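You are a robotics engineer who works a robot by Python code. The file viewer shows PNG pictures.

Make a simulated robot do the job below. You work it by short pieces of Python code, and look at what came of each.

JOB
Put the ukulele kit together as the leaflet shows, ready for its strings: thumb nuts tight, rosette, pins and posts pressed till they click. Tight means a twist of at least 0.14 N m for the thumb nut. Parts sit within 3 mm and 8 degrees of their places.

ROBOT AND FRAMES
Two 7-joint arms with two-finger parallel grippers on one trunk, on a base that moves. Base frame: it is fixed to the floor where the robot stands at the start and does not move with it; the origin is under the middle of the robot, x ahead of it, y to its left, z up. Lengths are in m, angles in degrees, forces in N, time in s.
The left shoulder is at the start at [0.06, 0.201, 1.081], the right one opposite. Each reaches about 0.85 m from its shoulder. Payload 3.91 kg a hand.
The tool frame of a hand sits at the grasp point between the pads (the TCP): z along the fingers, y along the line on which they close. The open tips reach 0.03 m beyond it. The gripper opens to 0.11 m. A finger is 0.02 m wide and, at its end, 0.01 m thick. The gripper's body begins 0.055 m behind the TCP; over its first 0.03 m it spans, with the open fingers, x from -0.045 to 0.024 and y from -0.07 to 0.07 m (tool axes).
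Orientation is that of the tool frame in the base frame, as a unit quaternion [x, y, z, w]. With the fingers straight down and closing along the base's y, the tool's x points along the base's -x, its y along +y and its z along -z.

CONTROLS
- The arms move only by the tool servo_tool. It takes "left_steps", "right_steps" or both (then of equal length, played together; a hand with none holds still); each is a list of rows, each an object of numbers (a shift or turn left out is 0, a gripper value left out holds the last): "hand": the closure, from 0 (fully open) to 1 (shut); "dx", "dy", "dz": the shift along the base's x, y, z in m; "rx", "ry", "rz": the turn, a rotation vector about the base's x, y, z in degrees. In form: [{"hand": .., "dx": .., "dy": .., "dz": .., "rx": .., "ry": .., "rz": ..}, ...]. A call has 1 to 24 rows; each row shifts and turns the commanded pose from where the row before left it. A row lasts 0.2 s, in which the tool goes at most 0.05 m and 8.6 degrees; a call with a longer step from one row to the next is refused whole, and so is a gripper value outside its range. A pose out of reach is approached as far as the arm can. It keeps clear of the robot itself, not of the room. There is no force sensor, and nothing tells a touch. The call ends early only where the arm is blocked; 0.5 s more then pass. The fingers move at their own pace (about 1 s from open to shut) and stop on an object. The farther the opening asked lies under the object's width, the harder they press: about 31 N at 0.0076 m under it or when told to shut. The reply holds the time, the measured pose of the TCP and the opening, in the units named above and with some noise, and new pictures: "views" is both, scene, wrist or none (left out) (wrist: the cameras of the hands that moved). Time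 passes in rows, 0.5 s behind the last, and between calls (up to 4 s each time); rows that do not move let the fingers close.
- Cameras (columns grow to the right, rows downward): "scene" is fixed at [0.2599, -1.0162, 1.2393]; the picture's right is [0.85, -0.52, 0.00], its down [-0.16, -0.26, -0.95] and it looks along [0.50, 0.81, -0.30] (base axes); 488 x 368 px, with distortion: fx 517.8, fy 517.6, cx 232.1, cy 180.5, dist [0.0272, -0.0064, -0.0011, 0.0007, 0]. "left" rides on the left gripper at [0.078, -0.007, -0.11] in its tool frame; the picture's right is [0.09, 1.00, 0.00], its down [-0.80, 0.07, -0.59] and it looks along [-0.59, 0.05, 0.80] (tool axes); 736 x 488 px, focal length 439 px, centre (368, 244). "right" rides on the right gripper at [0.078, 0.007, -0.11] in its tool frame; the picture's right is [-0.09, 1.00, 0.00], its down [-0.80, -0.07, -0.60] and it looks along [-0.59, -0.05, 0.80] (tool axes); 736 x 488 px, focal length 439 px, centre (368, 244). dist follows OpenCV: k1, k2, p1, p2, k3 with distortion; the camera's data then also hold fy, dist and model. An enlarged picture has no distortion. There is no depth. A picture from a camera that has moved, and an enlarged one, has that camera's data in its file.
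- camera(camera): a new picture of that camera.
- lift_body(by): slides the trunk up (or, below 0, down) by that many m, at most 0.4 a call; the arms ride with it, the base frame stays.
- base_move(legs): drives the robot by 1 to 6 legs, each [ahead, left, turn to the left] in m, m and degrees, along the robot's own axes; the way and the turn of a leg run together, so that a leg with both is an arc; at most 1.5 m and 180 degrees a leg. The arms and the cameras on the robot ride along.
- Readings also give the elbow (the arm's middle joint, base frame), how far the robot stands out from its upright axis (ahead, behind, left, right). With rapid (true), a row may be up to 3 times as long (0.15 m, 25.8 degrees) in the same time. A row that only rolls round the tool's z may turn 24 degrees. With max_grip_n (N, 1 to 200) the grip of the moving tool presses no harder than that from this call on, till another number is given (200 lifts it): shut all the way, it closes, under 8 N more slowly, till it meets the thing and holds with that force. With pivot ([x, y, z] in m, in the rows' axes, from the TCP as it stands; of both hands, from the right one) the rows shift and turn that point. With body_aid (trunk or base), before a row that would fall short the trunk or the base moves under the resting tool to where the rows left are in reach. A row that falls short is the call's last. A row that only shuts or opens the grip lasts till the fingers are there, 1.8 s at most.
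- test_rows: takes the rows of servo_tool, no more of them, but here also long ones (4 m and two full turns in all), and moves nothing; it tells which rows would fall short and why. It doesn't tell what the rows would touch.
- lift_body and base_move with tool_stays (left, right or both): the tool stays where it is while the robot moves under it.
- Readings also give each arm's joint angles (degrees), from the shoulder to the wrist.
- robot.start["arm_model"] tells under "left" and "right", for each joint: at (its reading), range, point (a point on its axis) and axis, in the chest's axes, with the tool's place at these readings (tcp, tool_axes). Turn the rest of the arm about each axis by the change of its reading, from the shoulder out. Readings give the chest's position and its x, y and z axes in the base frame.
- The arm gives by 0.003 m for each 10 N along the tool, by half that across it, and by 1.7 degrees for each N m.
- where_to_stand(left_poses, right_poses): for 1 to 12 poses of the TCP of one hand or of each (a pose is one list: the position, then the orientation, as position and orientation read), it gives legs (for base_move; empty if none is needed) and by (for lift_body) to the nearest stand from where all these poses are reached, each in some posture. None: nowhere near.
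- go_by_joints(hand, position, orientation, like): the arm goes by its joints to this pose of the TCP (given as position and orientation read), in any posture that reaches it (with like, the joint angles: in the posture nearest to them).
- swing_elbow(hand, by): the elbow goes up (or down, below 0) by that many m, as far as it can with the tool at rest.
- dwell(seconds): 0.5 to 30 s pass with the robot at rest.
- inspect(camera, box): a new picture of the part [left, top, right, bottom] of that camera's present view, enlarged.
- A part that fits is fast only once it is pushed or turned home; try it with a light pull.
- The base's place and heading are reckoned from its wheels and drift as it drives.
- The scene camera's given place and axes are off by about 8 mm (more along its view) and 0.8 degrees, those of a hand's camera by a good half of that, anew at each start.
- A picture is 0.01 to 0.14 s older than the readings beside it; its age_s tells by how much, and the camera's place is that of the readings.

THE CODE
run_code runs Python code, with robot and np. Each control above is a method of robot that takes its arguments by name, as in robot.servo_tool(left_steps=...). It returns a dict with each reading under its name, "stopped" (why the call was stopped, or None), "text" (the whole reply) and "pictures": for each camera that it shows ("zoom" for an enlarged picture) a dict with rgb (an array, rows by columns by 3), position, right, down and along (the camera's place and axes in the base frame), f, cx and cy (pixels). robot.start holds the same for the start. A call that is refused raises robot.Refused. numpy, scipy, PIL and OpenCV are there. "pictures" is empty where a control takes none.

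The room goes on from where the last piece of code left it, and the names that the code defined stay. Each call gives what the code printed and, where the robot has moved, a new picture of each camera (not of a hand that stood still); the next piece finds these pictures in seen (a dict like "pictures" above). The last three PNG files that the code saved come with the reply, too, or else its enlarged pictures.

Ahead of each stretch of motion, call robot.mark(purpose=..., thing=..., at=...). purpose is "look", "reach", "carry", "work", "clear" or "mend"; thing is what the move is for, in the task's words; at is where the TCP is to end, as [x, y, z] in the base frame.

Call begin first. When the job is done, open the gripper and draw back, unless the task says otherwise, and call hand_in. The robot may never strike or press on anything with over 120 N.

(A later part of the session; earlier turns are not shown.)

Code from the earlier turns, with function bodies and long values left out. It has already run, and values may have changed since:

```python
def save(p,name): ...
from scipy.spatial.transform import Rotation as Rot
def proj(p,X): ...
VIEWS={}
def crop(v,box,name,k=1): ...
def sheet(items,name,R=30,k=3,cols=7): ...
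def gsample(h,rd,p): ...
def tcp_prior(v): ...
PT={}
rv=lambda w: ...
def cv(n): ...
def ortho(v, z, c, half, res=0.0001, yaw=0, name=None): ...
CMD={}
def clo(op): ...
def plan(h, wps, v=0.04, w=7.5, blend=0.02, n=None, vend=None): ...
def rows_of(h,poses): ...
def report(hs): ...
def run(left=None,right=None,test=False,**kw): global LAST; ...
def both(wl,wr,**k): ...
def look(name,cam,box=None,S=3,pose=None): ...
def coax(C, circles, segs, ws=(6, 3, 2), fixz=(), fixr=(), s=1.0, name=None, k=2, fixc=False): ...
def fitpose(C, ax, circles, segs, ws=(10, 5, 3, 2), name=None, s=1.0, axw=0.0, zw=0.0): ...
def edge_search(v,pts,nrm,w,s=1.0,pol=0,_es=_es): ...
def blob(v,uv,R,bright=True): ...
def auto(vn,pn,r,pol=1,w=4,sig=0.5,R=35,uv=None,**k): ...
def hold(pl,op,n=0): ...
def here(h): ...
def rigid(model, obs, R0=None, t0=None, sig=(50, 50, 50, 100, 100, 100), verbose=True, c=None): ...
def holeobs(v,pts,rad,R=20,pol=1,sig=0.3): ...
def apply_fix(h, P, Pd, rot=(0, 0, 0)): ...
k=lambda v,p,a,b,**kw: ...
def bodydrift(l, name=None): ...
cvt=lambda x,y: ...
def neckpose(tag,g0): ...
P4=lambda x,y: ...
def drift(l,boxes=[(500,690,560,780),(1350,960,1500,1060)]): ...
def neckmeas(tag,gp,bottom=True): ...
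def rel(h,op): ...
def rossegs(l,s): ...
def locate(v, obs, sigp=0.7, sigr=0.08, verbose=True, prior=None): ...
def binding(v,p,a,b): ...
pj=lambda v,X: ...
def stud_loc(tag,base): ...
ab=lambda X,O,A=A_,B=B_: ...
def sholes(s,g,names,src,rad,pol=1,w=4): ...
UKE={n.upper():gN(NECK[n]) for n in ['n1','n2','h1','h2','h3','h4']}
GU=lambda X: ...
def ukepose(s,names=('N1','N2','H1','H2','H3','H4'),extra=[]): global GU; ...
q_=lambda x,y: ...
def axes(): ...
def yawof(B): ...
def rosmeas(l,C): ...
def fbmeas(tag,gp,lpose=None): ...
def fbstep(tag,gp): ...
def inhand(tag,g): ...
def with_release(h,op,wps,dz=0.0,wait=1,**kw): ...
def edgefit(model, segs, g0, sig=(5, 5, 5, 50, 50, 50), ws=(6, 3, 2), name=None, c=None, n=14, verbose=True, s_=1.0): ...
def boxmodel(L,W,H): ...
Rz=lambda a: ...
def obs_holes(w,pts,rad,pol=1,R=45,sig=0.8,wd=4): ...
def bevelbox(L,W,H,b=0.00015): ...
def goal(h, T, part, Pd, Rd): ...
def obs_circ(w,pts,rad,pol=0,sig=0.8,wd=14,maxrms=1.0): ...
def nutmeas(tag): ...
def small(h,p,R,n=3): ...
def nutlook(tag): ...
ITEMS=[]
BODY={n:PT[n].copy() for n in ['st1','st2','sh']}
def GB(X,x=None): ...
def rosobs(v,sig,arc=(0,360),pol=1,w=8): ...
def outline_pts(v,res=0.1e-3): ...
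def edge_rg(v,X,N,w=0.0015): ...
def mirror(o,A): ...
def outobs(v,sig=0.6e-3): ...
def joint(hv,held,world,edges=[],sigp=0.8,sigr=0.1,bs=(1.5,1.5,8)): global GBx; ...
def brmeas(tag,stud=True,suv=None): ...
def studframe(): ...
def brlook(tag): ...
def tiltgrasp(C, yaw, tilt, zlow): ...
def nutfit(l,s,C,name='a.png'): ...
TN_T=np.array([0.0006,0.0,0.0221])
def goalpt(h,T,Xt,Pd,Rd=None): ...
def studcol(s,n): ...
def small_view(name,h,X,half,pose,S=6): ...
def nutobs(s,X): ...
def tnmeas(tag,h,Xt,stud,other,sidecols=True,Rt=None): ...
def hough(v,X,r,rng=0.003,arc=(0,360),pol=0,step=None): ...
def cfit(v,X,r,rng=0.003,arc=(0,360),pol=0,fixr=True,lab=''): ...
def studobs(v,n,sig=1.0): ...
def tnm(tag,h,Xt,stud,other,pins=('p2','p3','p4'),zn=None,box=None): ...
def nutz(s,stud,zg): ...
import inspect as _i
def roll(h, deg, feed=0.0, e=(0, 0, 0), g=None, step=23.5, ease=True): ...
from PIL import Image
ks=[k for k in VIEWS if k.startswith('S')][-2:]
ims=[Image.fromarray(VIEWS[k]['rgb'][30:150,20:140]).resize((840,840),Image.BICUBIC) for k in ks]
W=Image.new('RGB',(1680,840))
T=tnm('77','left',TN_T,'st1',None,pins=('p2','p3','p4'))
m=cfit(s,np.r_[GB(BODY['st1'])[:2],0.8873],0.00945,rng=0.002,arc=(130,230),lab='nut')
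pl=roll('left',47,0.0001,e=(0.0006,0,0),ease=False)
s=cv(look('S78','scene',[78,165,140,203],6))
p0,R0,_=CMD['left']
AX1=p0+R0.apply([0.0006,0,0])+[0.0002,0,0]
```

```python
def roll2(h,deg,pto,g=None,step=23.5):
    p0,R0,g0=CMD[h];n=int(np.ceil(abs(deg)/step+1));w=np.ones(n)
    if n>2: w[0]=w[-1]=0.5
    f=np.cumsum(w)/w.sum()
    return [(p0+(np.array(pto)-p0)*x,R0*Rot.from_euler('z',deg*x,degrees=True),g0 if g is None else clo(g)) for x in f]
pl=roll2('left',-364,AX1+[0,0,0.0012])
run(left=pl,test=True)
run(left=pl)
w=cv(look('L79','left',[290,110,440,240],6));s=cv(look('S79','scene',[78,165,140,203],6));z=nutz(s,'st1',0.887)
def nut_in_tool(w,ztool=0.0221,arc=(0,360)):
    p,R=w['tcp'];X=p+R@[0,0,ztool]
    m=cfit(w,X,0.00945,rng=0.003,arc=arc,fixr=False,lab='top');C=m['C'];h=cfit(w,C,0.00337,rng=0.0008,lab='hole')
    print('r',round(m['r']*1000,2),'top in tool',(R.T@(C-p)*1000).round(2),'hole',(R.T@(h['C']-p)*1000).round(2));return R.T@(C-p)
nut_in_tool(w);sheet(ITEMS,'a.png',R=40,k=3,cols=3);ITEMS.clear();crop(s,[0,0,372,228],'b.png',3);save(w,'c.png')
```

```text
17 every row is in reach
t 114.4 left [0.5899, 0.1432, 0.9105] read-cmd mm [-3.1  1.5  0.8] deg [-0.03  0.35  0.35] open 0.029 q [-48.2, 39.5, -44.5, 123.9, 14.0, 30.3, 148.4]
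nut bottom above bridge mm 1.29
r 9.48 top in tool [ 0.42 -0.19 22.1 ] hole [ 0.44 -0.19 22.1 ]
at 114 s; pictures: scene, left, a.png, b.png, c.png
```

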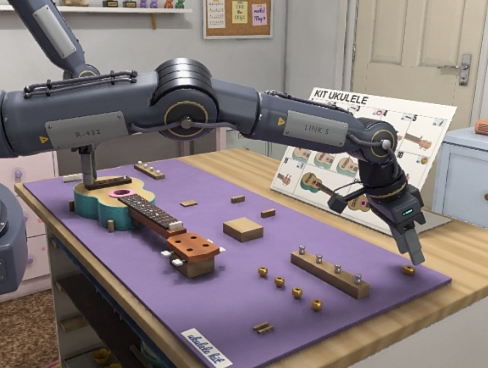

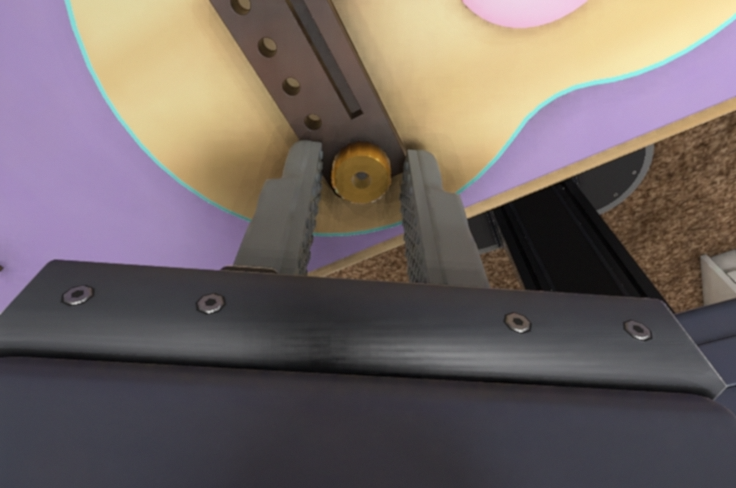

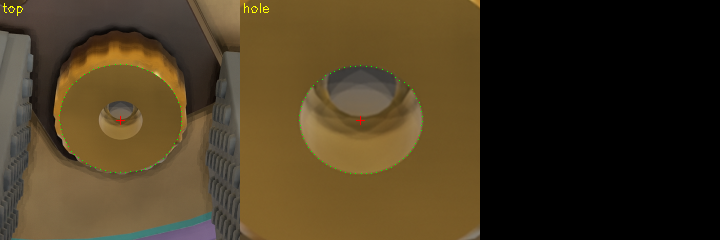

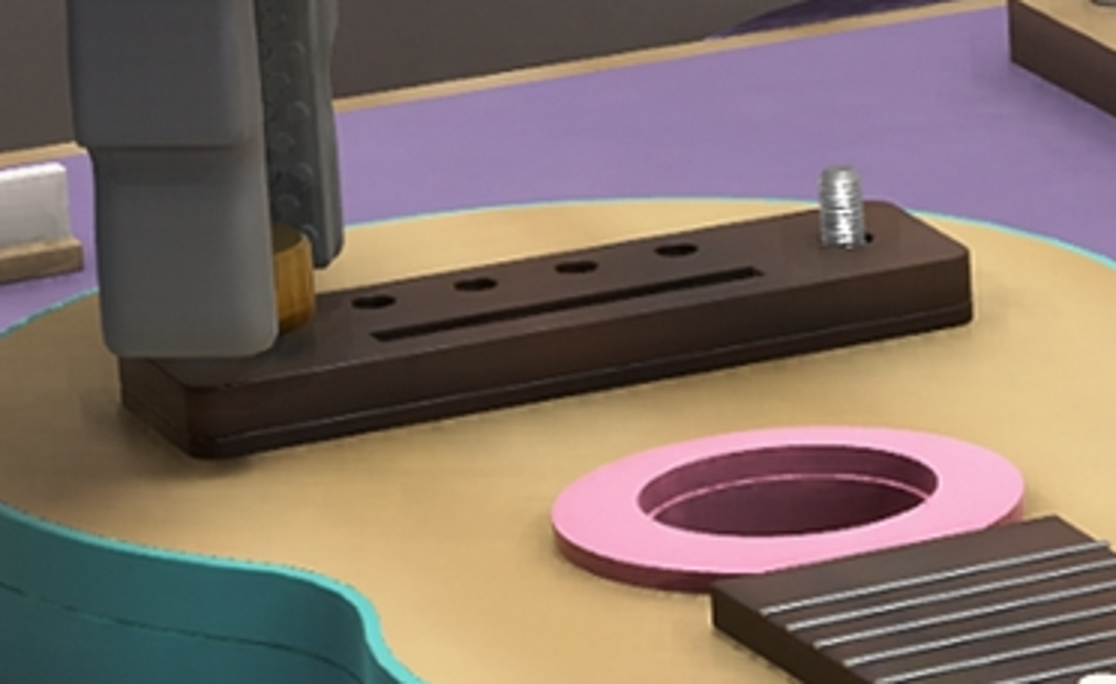

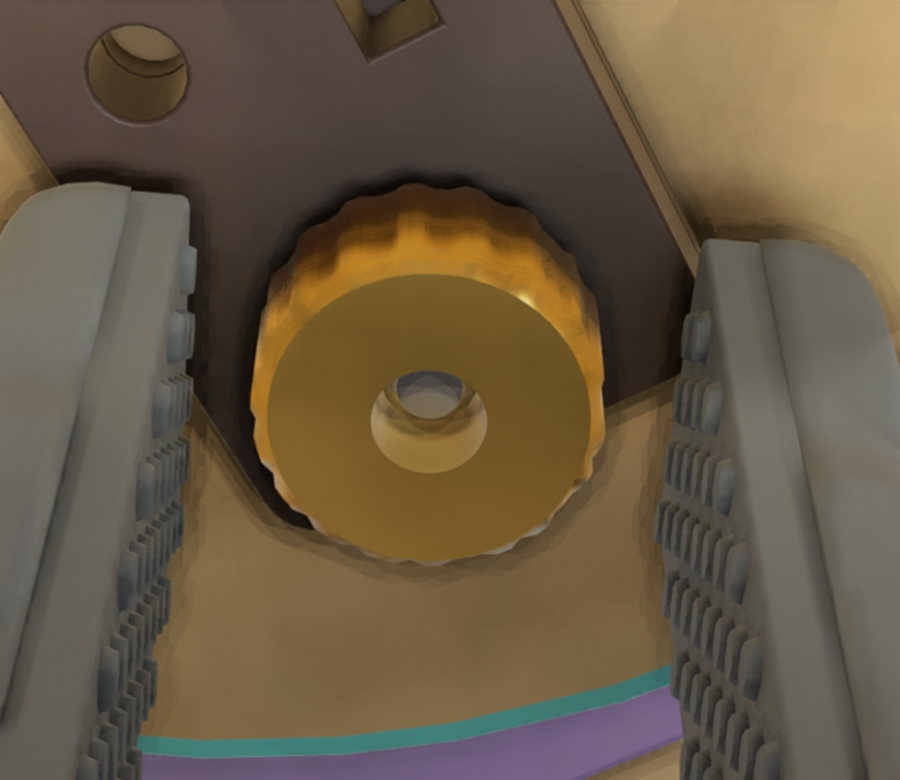

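```python
def stroke(h,deg,feed,back=True,op=0.029,**kw):
    c=CMD[h][0].copy()
    run(**{h:rel(h,0.0)},**kw)
    run(**{h:hold(roll2(h,deg,c-[0,0,feed]),op)})
    if back: run(**{h:roll2(h,-deg,c-[0,0,feed])})
def gauge(w,zt=0.0221):
    # depth of stud top under nut top, from the far rim of the stud's top face
    p,R=w['tcp'];X=p+R@[0,0,zt]
    m=cfit(w,X,0.00945,rng=0.004,fixr=False,lab='top');k_=0.00945/m['r'];C=w['position']+(m['C']-w['position'])*k_
    print('nut top in tool',(R.T@(C-p)*1000).round(2),'world',C.round(4));return C
gauge(cv('L79'));ITEMS.clear()
stroke('left',364,0.001)
w=cv(look('L80','left',[290,110,440,240],6));gauge(w);save(w,'a.png')
stroke('left',364,0.001)
w=cv(look('L81','left',[290,110,440,240],6));gauge(w);save(w,'b.png');ITEMS.clear()
s=cv(look('S81','scene',[78,165,140,203],6));crop(s,[0,0,372,228],'c.png',3)
```

```text
nut top in tool [ 0.64 -0.21 21.7 ] world [0.591  0.1426 0.8885]
t 115.5 left [0.5901, 0.143, 0.9105] read-cmd mm [-2.9  1.3  0.8] deg [ 0.05  0.21 -0.01] open 0.0188 q [-48.4, 39.5, -44.6, 124.0, 13.8, 30.1, 148.3]
t 119.8 left [0.5895, 0.1432, 0.9085] read-cmd mm [-3.5  1.5 -0.2] deg [ 0.24  0.03 -0.18] open 0.0287 q [18.7, 36.7, 37.0, 124.2, -59.5, 49.3, -150.6]
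t 123.6 left [0.591, 0.1427, 0.9082] read-cmd mm [-2.   1.  -0.5] deg [0.02 0.1  0.35] open 0.0287 q [-47.7, 39.7, -43.8, 123.9, 13.3, 29.7, 149.1]
nut top in tool [-0.54 -0.28 21.36] world [0.5907 0.1433 0.8868]
t 124.8 left [0.5909, 0.1424, 0.9082] read-cmd mm [-2.1  0.7 -0.5] deg [ 0.29 -0.22 -0.23] open 0.0189 q [-47.8, 39.6, -43.7, 124.0, 13.1, 29.5, 148.9]
t 129.0 left [0.5897, 0.1432, 0.9051] read-cmd mm [-3.3  1.5 -2.6] deg [ 0.1  -0.05  0.07] open 0.0288 q [19.0, 37.2, 37.4, 124.3, -60.2, 49.3, -149.7]
t 132.7 left [0.5912, 0.1432, 0.9071] read-cmd mm [-1.8  1.5 -0.6] deg [0.16 0.18 0.24] open 0.0288 q [-46.6, 39.2, -42.2, 124.0, 11.1, 29.3, 151.2]
nut top in tool [-0.21 -0.06 21.07] world [0.5905 0.1428 0.8862]
at 133 s; pictures: scene, a.png, b.png, c.png
```

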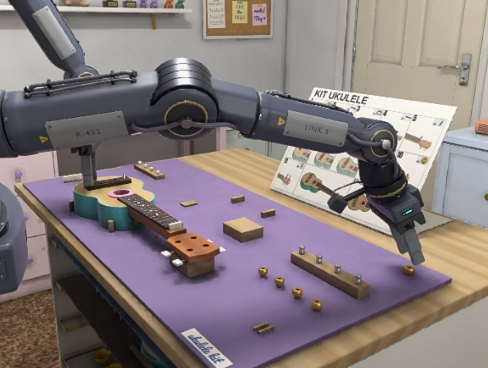

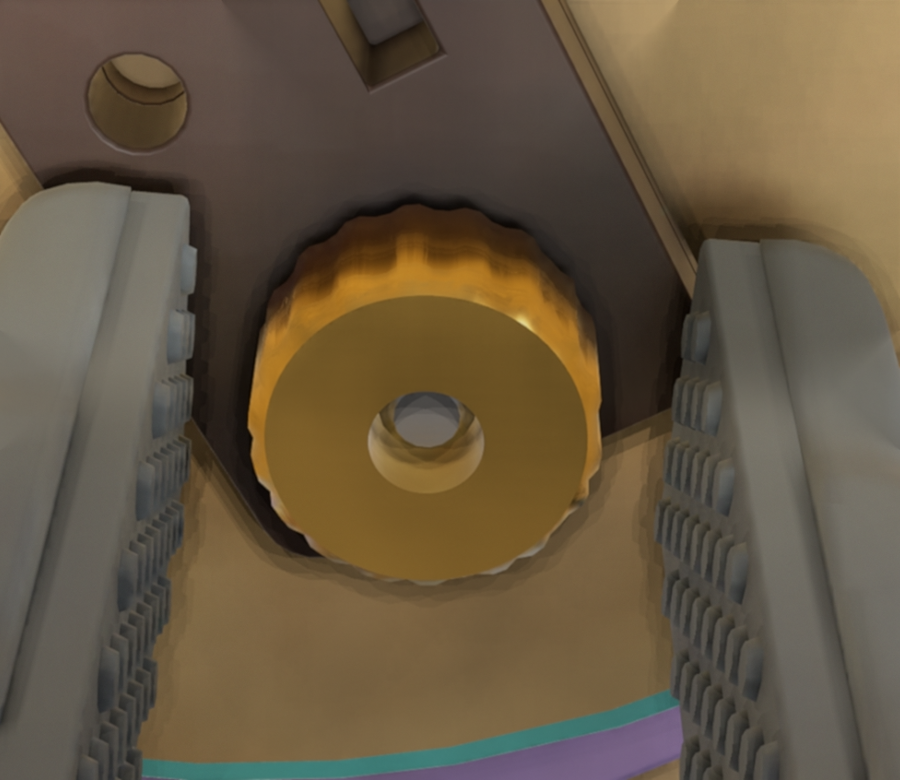

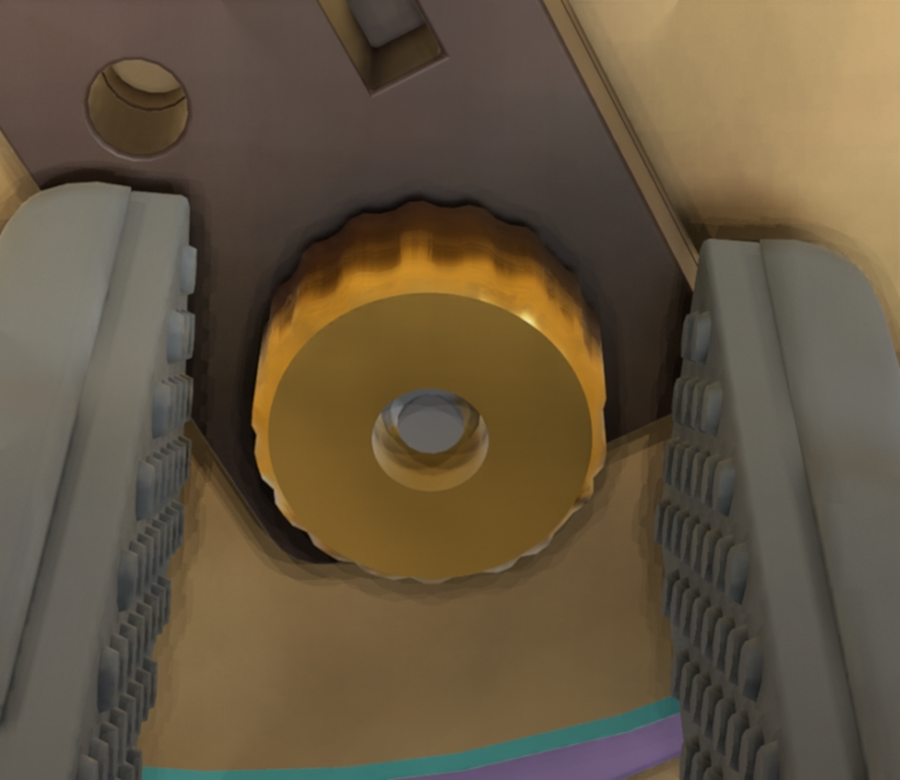

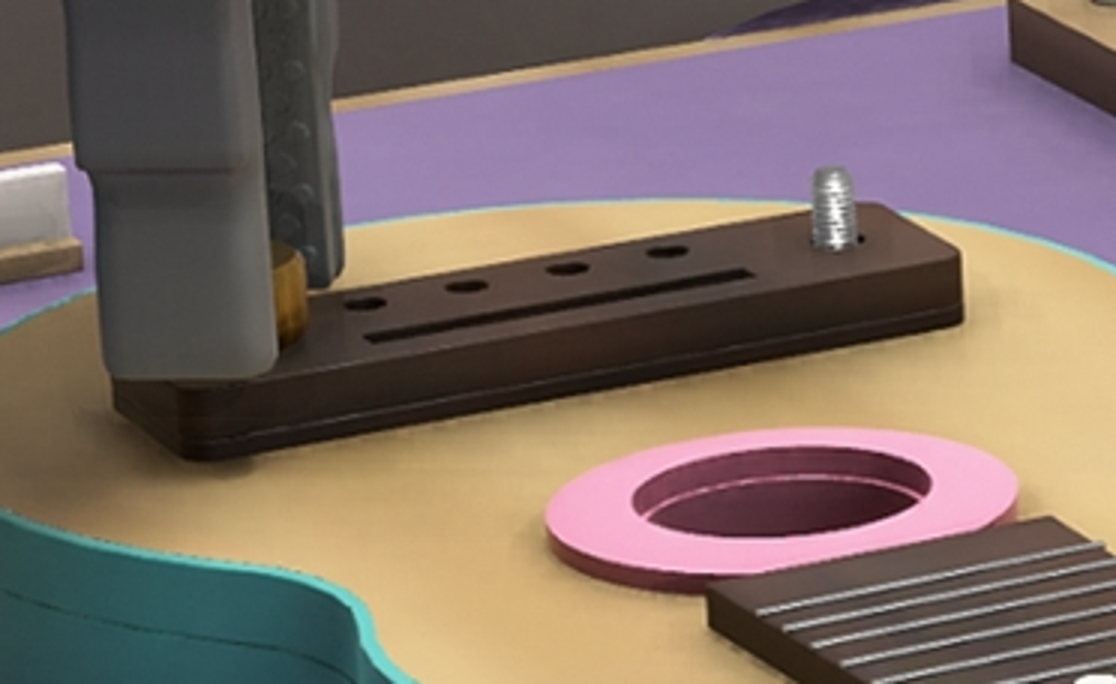

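```python
c=CMD['left'][0].copy()
run(left=[(c+[0,0,0.0007],CMD['left'][1],clo(0.025))]+[(c+[0,0,0.0007],CMD['left'][1],1.0)])
run(left=hold(roll2('left',364,c-[0,0,0.0002]),0.029))
run(left=roll2('left',-364,c))
run(left=rel('left',0.0))
w=cv(look('L82','left',[290,110,440,240],6));gauge(w);save(w,'a.png')
run(left=roll2('left',140,c-[0,0,0.0004]))
w=cv(look('L83','left',[290,110,440,240],6));gauge(w);save(w,'b.png');ITEMS.clear()
s=cv(look('S83','scene',[78,165,140,203],6));crop(s,[0,0,372,228],'c.png',3)
```

```text
t 133.6 left [0.591, 0.1433, 0.907] read-cmd mm [-2.   1.6 -1.4] deg [ 0.13  0.07 -0.01] open 0.0191 q [-46.6, 39.1, -42.2, 124.2, 11.1, 29.1, 151.0]
t 137.7 left [0.5896, 0.1423, 0.9054] read-cmd mm [-3.4  0.6 -2.1] deg [ 0.38  0.11 -0.07] open 0.0289 q [18.9, 37.5, 37.5, 124.1, -60.4, 49.5, -149.9]
t 141.5 left [0.5918, 0.1413, 0.9062] read-cmd mm [-1.2 -0.4 -1.5] deg [0.35 0.01 0.24] open 0.0289 q [-46.2, 39.3, -41.8, 123.9, 10.7, 29.1, 151.5]
t 142.5 left [0.5918, 0.1424, 0.9051] read-cmd mm [-1.2  0.7 -2.6] deg [ 0.32 -0.1   0.24] open 0.019 q [-46.4, 39.3, -41.9, 124.1, 10.7, 28.9, 151.5]
nut top in tool [-0.38  0.01 20.75] world [0.5908 0.143  0.8845]
t 144.7 left [0.5897, 0.1445, 0.9057] read-cmd mm [-3.3  2.8 -1.6] deg [-0.03  0.06 -0.12] open 0.0191 q [-19.2, 31.8, -9.0, 124.1, -29.1, 31.9, 47.2]
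nut top in tool [-1.88 -0.35 21.51] world [0.5919 0.1438 0.8839]
at 145 s; pictures: scene, left, a.png, b.png, c.png
```

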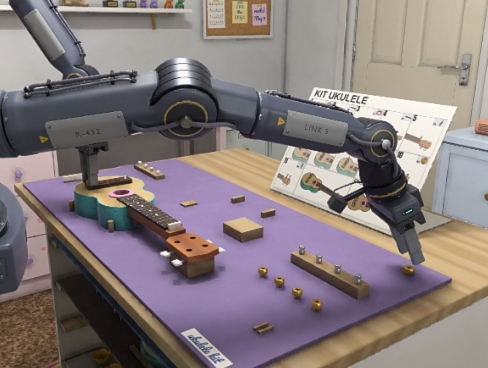

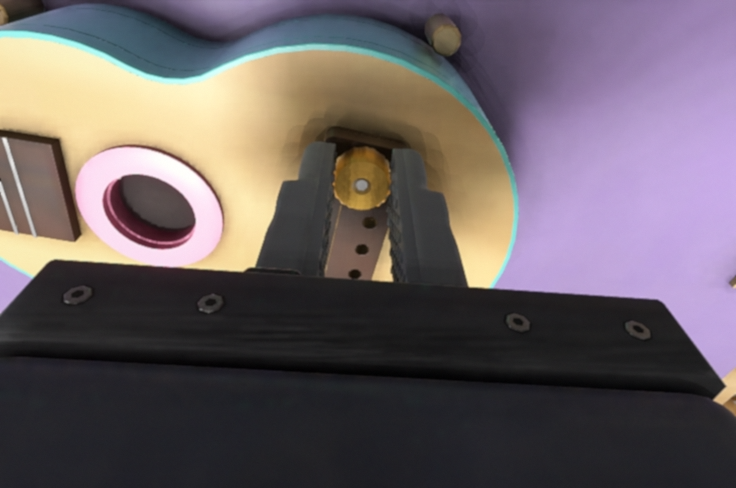

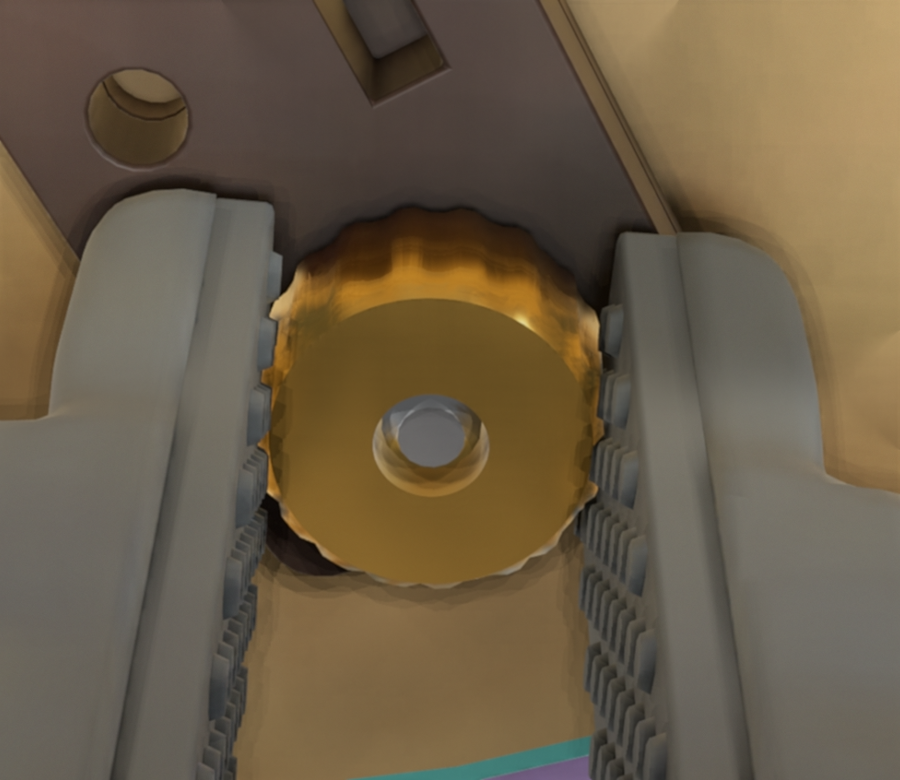

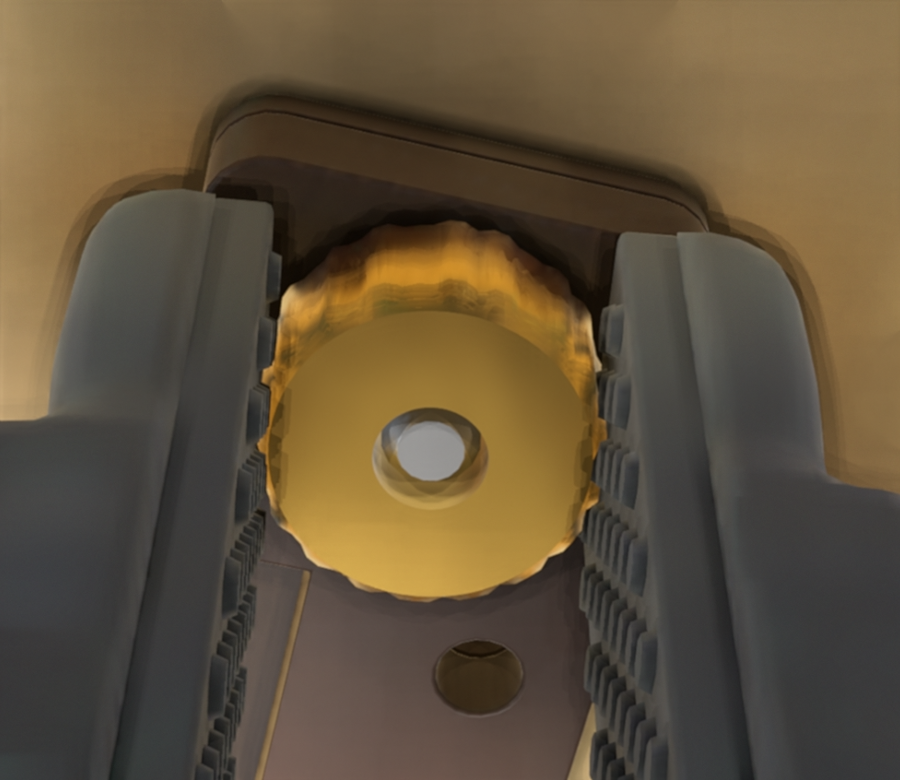

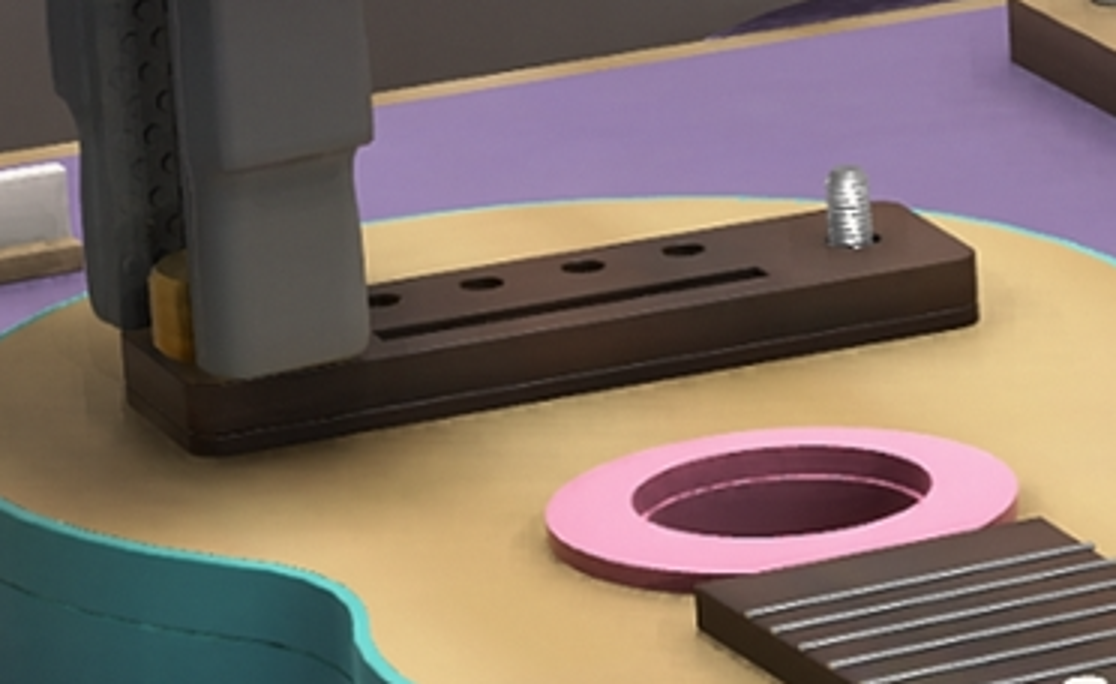

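```python
c=CMD['left'][0].copy()
run(left=rel('left',0.0)+roll2('left',48,c,step=10),max_grip_n=200)
w=cv(look('L84','left',[290,110,440,240],6));gauge(w);save(w,'b.png');ITEMS.clear()
s=cv(look('S84','scene',[78,165,140,203],6));crop(s,[0,0,372,228],'c.png',3)
```

```text
t 146.5 left [0.5914, 0.1433, 0.9036] read-cmd mm [-1.6  1.6 -3.7] deg [ 0.21  0.28 -0.13] open 0.0187 q [-8.3, 31.7, 4.0, 123.9, -39.5, 35.6, 8.5]
nut top in tool [-1.21 -0.19 20.3 ] world [0.5929 0.1425 0.8832]
at 146 s; pictures: scene, left, b.png, c.png
```

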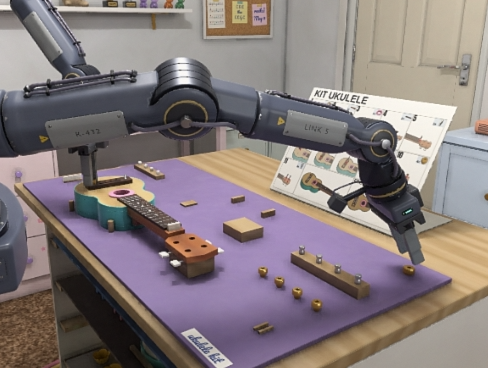

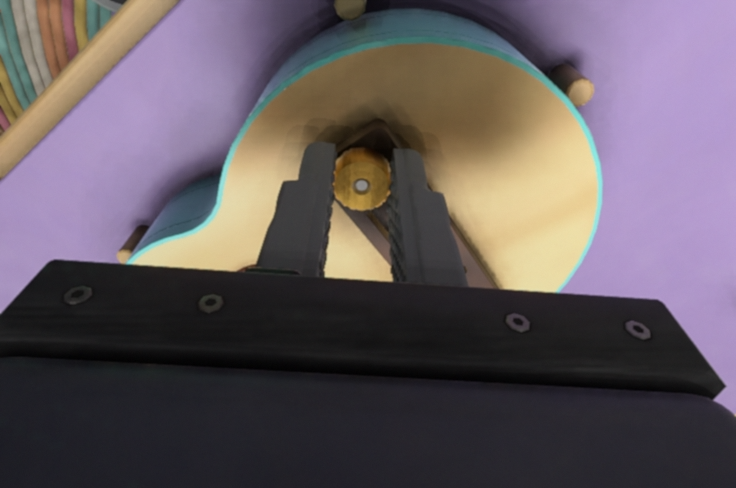

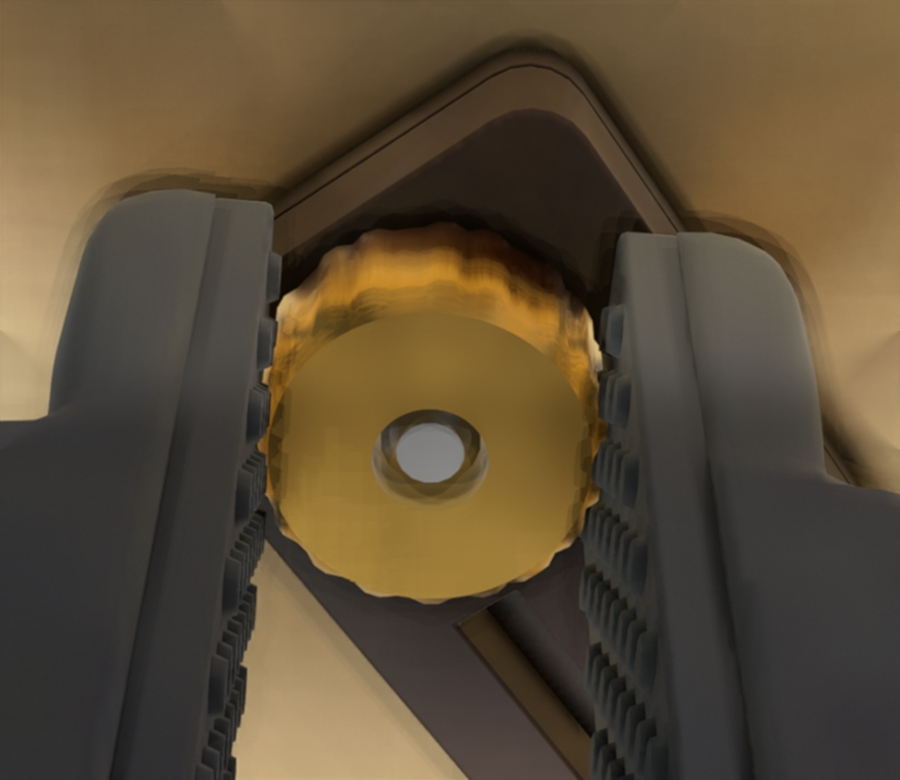

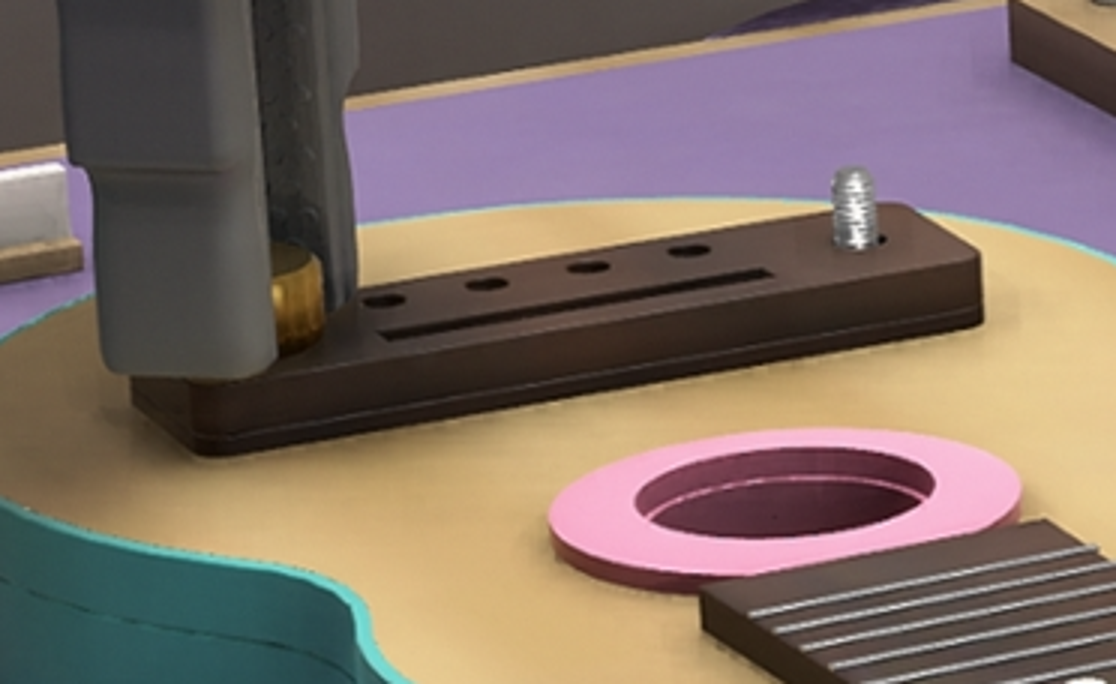

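```python
from scipy.ndimage import map_coordinates
def unwrap_nut(name,zt=0.021,frame='tool'):
    w=cv(name);p,R=w['tcp'];X=p+R@[0,0,zt]
    m=cfit(w,X,0.00337,rng=0.004,lab='hole');C=m['C'];ITEMS.clear()
    th=np.radians(np.linspace(180-62,180+62,1240));rr=np.linspace(0.0085,0.0120,140)
    P=C+(rr[:,None,None]*(np.cos(th)[None,:,None]*R[:,0]+np.sin(th)[None,:,None]*R[:,1]))
    uv=np.array([proj(w,x) for x in P.reshape(-1,3)]) if False else None
    d=P-w['position'];z=d@w['along'];u=w['cx']+w['f']*(d@w['right'])/z;v_=w['cy']+w['f']*(d@w['down'])/z
    im=np.stack([map_coordinates(w['rgb'][...,k].astype(float),[v_,u],order=1) for k in range(3)],-1)
    return im.astype(np.uint8),np.degrees(np.arctan2(-R[1,0],-R[0,0]))
ims=[]
for n in ['L79','L80','L81','L82','L83','L84']:
    im,yaw=unwrap_nut(n);ims.append(im);print(n,round(yaw,1))
A=np.concatenate(ims,0);A[:,::100]=(255,0,0);Image.fromarray(A).save('a.png')
ims=[]
for n in ['L79','L80','L81','L82','L83','L84']:
    w=cv(n);p,R=w['tcp'];m=cfit(w,p+R@[0,0,0.021],0.00337,rng=0.004);u,v_=m['uv'];ITEMS.clear()
    ims.append(np.array(Image.fromarray(w['rgb']).transform((300,300),Image.AFFINE,(0.5,0,u-75,0,0.5,v_-75),Image.BICUBIC)))
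A=np.concatenate(ims,1);A[::25,::4]=(255,0,0);Image.fromarray(A).save('b.png')
```

```text
L79 150.5
L80 150.5
L81 150.3
L82 150.2
L83 9.9
L84 -38.1
at 146 s; pictures: a.png, b.png
```

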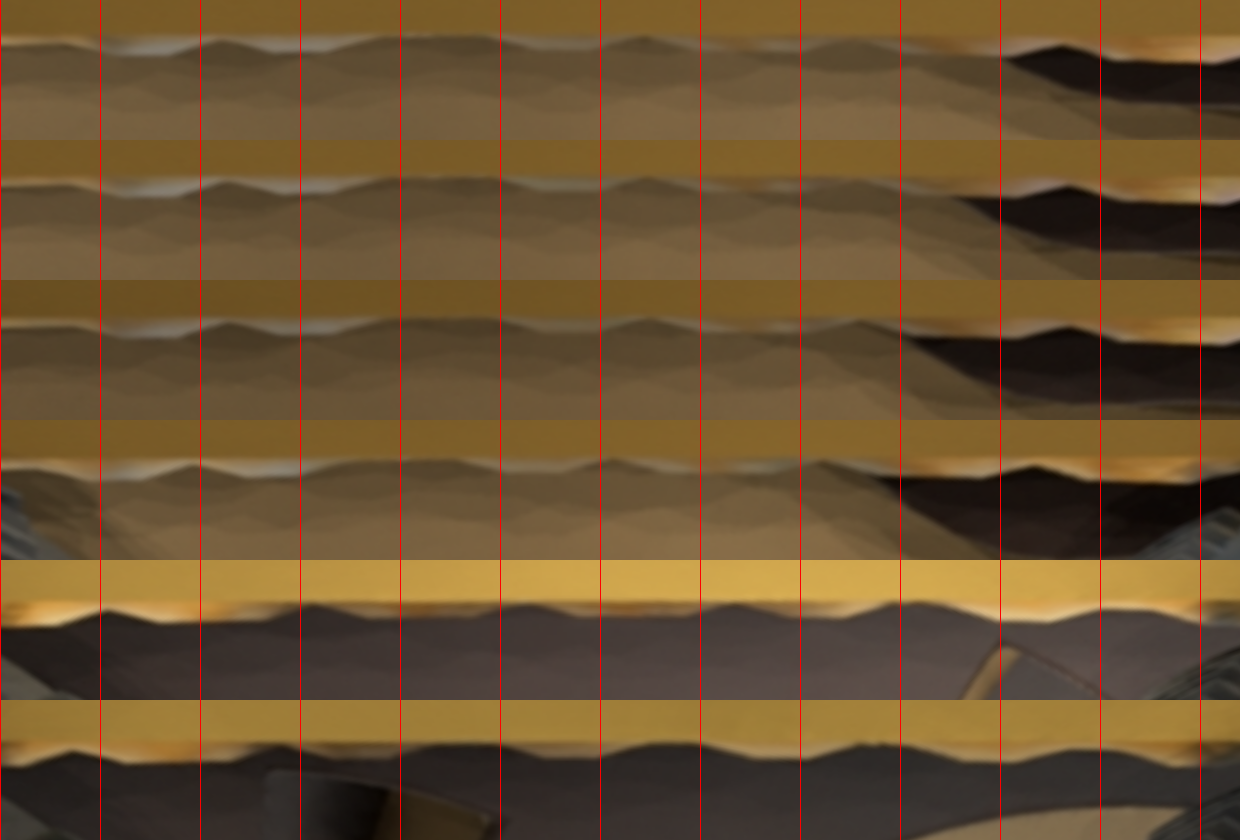

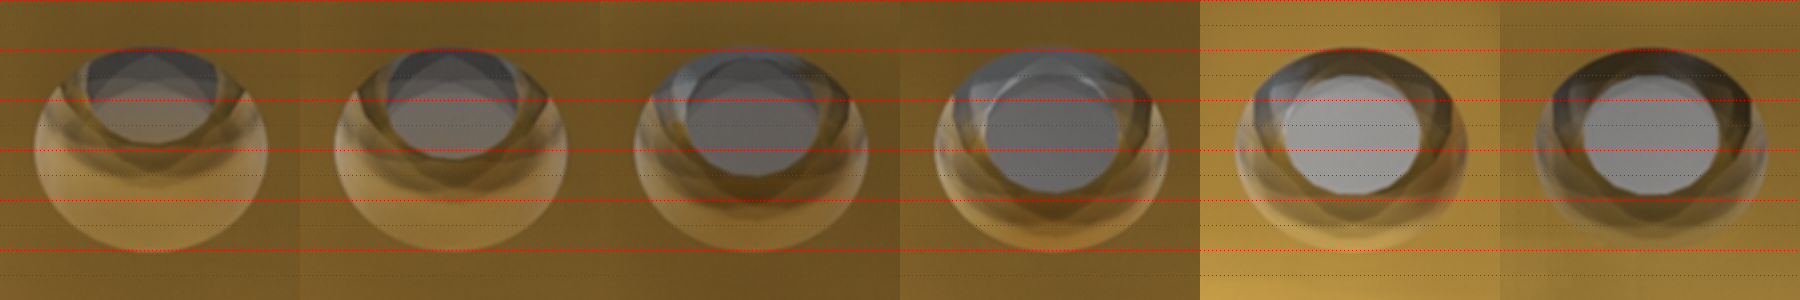

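```python
s=cv(look('S85','scene',[50,155,175,200],6));crop(s,[0,0,750,270],'a.png',2)
print([k for k in VIEWS])
for n in ['L0','L1','m1']:
    v=cv(n);print(n,v['rgb'].shape,v['position'].round(3),proj(v,np.array([0.607,0.40,0.825])).round(),proj(v,np.array([0.812,0.365,0.83])).round())
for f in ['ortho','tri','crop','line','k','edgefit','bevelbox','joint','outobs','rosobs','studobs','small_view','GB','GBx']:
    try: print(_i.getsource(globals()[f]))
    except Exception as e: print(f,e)
```

```text
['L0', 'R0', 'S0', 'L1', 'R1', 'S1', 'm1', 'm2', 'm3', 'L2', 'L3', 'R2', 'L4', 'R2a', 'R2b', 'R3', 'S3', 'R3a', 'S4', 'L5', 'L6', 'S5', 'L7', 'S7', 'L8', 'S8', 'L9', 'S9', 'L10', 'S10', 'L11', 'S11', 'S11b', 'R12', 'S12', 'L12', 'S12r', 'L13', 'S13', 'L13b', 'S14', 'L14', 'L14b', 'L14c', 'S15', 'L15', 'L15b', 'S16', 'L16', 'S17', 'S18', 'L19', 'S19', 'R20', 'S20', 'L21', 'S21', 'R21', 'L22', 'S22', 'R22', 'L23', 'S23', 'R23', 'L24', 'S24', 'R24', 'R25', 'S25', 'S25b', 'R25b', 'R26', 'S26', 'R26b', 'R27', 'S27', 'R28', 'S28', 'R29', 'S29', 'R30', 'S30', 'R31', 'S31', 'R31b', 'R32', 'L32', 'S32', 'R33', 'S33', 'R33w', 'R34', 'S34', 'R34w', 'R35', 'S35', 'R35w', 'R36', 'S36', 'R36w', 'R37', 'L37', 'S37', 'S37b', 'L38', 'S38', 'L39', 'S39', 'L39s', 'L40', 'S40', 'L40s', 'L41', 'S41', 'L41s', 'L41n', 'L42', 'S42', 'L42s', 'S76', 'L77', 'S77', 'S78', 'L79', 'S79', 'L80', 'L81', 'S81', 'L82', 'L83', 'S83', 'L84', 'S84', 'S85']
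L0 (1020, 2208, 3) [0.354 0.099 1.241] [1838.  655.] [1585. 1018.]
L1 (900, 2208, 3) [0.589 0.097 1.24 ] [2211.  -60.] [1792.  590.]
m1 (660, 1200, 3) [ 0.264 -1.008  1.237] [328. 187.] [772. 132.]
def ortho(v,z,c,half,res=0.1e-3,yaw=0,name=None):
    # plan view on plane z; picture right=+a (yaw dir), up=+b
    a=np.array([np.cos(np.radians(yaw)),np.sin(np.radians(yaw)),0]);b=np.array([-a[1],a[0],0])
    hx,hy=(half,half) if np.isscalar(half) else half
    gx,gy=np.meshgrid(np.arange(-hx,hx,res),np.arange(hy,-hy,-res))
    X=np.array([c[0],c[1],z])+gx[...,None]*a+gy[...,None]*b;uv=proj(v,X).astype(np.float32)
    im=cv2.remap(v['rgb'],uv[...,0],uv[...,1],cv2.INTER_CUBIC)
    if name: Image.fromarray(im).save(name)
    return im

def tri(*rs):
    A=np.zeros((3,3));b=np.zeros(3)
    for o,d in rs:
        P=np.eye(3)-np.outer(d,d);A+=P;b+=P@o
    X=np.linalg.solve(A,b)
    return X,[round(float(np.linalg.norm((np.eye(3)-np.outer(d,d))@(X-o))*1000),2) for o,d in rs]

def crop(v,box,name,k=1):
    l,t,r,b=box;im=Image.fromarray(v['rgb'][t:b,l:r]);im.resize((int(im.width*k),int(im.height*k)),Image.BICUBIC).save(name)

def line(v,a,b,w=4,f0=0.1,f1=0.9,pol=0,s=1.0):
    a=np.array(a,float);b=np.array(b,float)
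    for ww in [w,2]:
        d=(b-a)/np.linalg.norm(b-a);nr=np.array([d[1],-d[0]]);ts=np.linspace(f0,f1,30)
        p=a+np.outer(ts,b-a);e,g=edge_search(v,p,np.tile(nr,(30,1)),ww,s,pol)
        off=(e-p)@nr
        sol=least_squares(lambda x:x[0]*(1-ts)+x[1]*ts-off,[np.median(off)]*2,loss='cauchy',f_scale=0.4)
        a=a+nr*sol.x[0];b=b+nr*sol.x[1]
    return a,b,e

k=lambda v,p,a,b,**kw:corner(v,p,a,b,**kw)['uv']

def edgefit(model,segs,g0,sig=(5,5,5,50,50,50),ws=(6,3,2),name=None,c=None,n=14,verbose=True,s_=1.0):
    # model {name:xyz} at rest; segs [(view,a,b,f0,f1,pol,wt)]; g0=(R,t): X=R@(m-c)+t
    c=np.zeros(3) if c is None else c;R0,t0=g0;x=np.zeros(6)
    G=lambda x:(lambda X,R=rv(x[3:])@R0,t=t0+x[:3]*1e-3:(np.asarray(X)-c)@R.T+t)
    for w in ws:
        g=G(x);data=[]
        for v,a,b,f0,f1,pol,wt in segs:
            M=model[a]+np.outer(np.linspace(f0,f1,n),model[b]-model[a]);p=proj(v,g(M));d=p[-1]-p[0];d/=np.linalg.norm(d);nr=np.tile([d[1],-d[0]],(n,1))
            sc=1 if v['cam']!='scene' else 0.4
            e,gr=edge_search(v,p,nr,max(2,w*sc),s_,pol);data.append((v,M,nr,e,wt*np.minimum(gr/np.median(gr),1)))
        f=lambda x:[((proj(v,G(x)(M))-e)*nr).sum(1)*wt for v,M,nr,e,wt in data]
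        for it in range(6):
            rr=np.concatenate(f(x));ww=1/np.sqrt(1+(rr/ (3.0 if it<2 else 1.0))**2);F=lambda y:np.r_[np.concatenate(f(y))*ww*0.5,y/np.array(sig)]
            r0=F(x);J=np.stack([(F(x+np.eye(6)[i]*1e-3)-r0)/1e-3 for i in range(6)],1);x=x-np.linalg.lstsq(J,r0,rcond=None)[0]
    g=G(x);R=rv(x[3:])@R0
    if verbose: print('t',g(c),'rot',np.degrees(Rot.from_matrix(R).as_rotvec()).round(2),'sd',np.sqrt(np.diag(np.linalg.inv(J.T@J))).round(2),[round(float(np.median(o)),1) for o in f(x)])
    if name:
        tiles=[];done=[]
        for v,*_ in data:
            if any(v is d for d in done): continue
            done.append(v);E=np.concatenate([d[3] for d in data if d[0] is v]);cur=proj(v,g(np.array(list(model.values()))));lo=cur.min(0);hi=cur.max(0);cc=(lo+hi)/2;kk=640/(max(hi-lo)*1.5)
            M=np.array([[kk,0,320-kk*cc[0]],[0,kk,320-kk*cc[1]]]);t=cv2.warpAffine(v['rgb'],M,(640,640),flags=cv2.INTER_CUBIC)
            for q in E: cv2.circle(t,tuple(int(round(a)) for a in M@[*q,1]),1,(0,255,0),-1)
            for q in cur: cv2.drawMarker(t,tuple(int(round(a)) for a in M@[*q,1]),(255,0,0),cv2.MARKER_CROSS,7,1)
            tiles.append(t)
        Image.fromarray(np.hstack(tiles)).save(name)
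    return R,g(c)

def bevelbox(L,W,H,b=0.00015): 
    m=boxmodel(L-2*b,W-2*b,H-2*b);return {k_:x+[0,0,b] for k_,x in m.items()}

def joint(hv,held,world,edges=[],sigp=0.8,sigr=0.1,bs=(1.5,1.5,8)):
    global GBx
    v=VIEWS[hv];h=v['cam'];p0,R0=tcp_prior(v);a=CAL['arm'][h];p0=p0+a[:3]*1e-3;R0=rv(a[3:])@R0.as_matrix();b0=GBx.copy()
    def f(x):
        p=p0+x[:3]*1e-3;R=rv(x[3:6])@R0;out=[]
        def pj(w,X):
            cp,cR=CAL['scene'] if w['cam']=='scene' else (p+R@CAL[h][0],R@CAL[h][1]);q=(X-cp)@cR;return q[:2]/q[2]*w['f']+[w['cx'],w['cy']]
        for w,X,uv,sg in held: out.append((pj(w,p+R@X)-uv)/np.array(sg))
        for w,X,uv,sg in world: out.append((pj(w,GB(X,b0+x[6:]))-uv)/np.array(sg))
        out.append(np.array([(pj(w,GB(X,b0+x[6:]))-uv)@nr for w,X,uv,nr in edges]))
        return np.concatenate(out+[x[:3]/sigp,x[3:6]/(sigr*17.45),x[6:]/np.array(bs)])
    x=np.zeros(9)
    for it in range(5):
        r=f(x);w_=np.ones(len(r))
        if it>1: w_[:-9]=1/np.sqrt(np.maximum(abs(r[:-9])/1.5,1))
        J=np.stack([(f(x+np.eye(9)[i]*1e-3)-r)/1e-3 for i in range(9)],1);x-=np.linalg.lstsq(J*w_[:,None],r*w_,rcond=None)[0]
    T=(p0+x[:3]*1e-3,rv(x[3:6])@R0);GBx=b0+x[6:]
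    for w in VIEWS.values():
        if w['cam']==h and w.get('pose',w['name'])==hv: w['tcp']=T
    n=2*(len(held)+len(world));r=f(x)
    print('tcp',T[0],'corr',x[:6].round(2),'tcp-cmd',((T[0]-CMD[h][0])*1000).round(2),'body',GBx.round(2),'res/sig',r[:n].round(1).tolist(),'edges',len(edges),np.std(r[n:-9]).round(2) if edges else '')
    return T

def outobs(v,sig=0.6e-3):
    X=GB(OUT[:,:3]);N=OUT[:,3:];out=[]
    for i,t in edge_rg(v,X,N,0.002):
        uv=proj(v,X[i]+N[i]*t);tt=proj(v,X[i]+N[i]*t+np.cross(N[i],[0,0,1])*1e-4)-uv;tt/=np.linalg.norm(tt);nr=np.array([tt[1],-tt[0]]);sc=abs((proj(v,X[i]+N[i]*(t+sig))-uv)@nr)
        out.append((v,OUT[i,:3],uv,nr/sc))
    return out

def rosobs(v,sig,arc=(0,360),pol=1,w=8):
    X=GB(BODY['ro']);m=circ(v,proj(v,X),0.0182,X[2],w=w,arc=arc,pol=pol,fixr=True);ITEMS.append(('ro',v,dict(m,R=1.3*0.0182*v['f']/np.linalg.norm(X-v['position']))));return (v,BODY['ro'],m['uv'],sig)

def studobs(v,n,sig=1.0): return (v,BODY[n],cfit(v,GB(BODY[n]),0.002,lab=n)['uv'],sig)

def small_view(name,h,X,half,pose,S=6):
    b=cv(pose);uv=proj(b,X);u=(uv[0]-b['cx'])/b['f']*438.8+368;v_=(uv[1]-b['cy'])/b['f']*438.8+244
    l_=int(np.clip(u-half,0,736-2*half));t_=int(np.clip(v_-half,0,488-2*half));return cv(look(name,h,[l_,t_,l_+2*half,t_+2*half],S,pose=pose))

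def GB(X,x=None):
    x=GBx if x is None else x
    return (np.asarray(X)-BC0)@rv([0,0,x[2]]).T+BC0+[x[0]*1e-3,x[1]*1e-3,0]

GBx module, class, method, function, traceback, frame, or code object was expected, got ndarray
at 146 s; pictures: a.png
```

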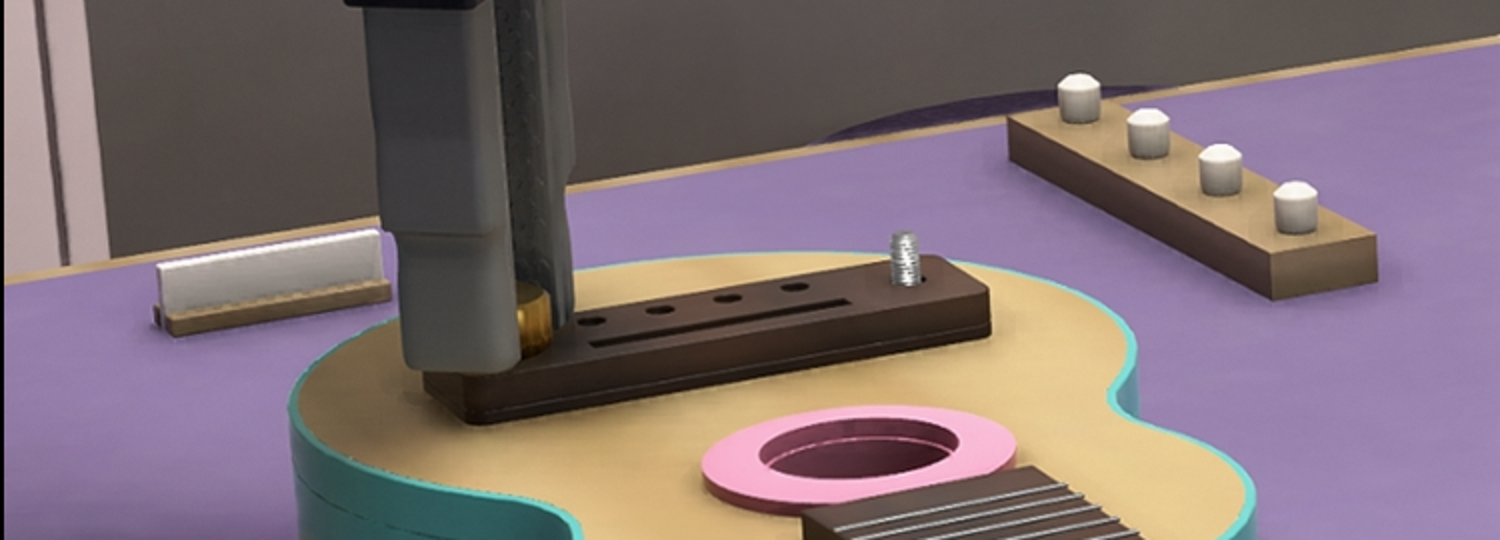

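```python
v=cv('L0');crop(v,[1740,520,1960,790],'a.png',4)
v=cv('L1');crop(v,[1500,450,2150,750],'b.png',2.5)
crop(cv('S85'),[60,95,220,185],'c.png',8)
print(UKE.keys(),BODY.keys(),PT.keys())
```

```text
dict_keys(['N1', 'N2', 'H1', 'H2', 'H3', 'H4', 'st1', 'st2', 'sh', 'bd1', 'bd2', 'NS']) dict_keys(['st1', 'st2', 'sh', 'ro', 'sb1', 'sb2', 'p1', 'p2', 'p3', 'p4']) dict_keys(['bA', 'bB', 'bc1', 'bc2', 'bd1', 'bd2', 'd1', 'd2', 'd3', 'd4', 'dt1', 'dt2', 'f1', 'f2', 'h1', 'h2', 'h3', 'h4', 'k1', 'k2', 'k3', 'k4', 'la', 'lb', 'lc', 'ld', 'n1', 'nk1', 'nk2', 'p1', 'p2', 'p3', 'pg1', 'pr1', 'sh', 'st1', 'st2', 'tL', 'u2', 'u3', 'u4', 'ro', 'n2', 'N1', 'p4', 'tR'])
at 146 s; pictures: a.png, b.png, c.png
```

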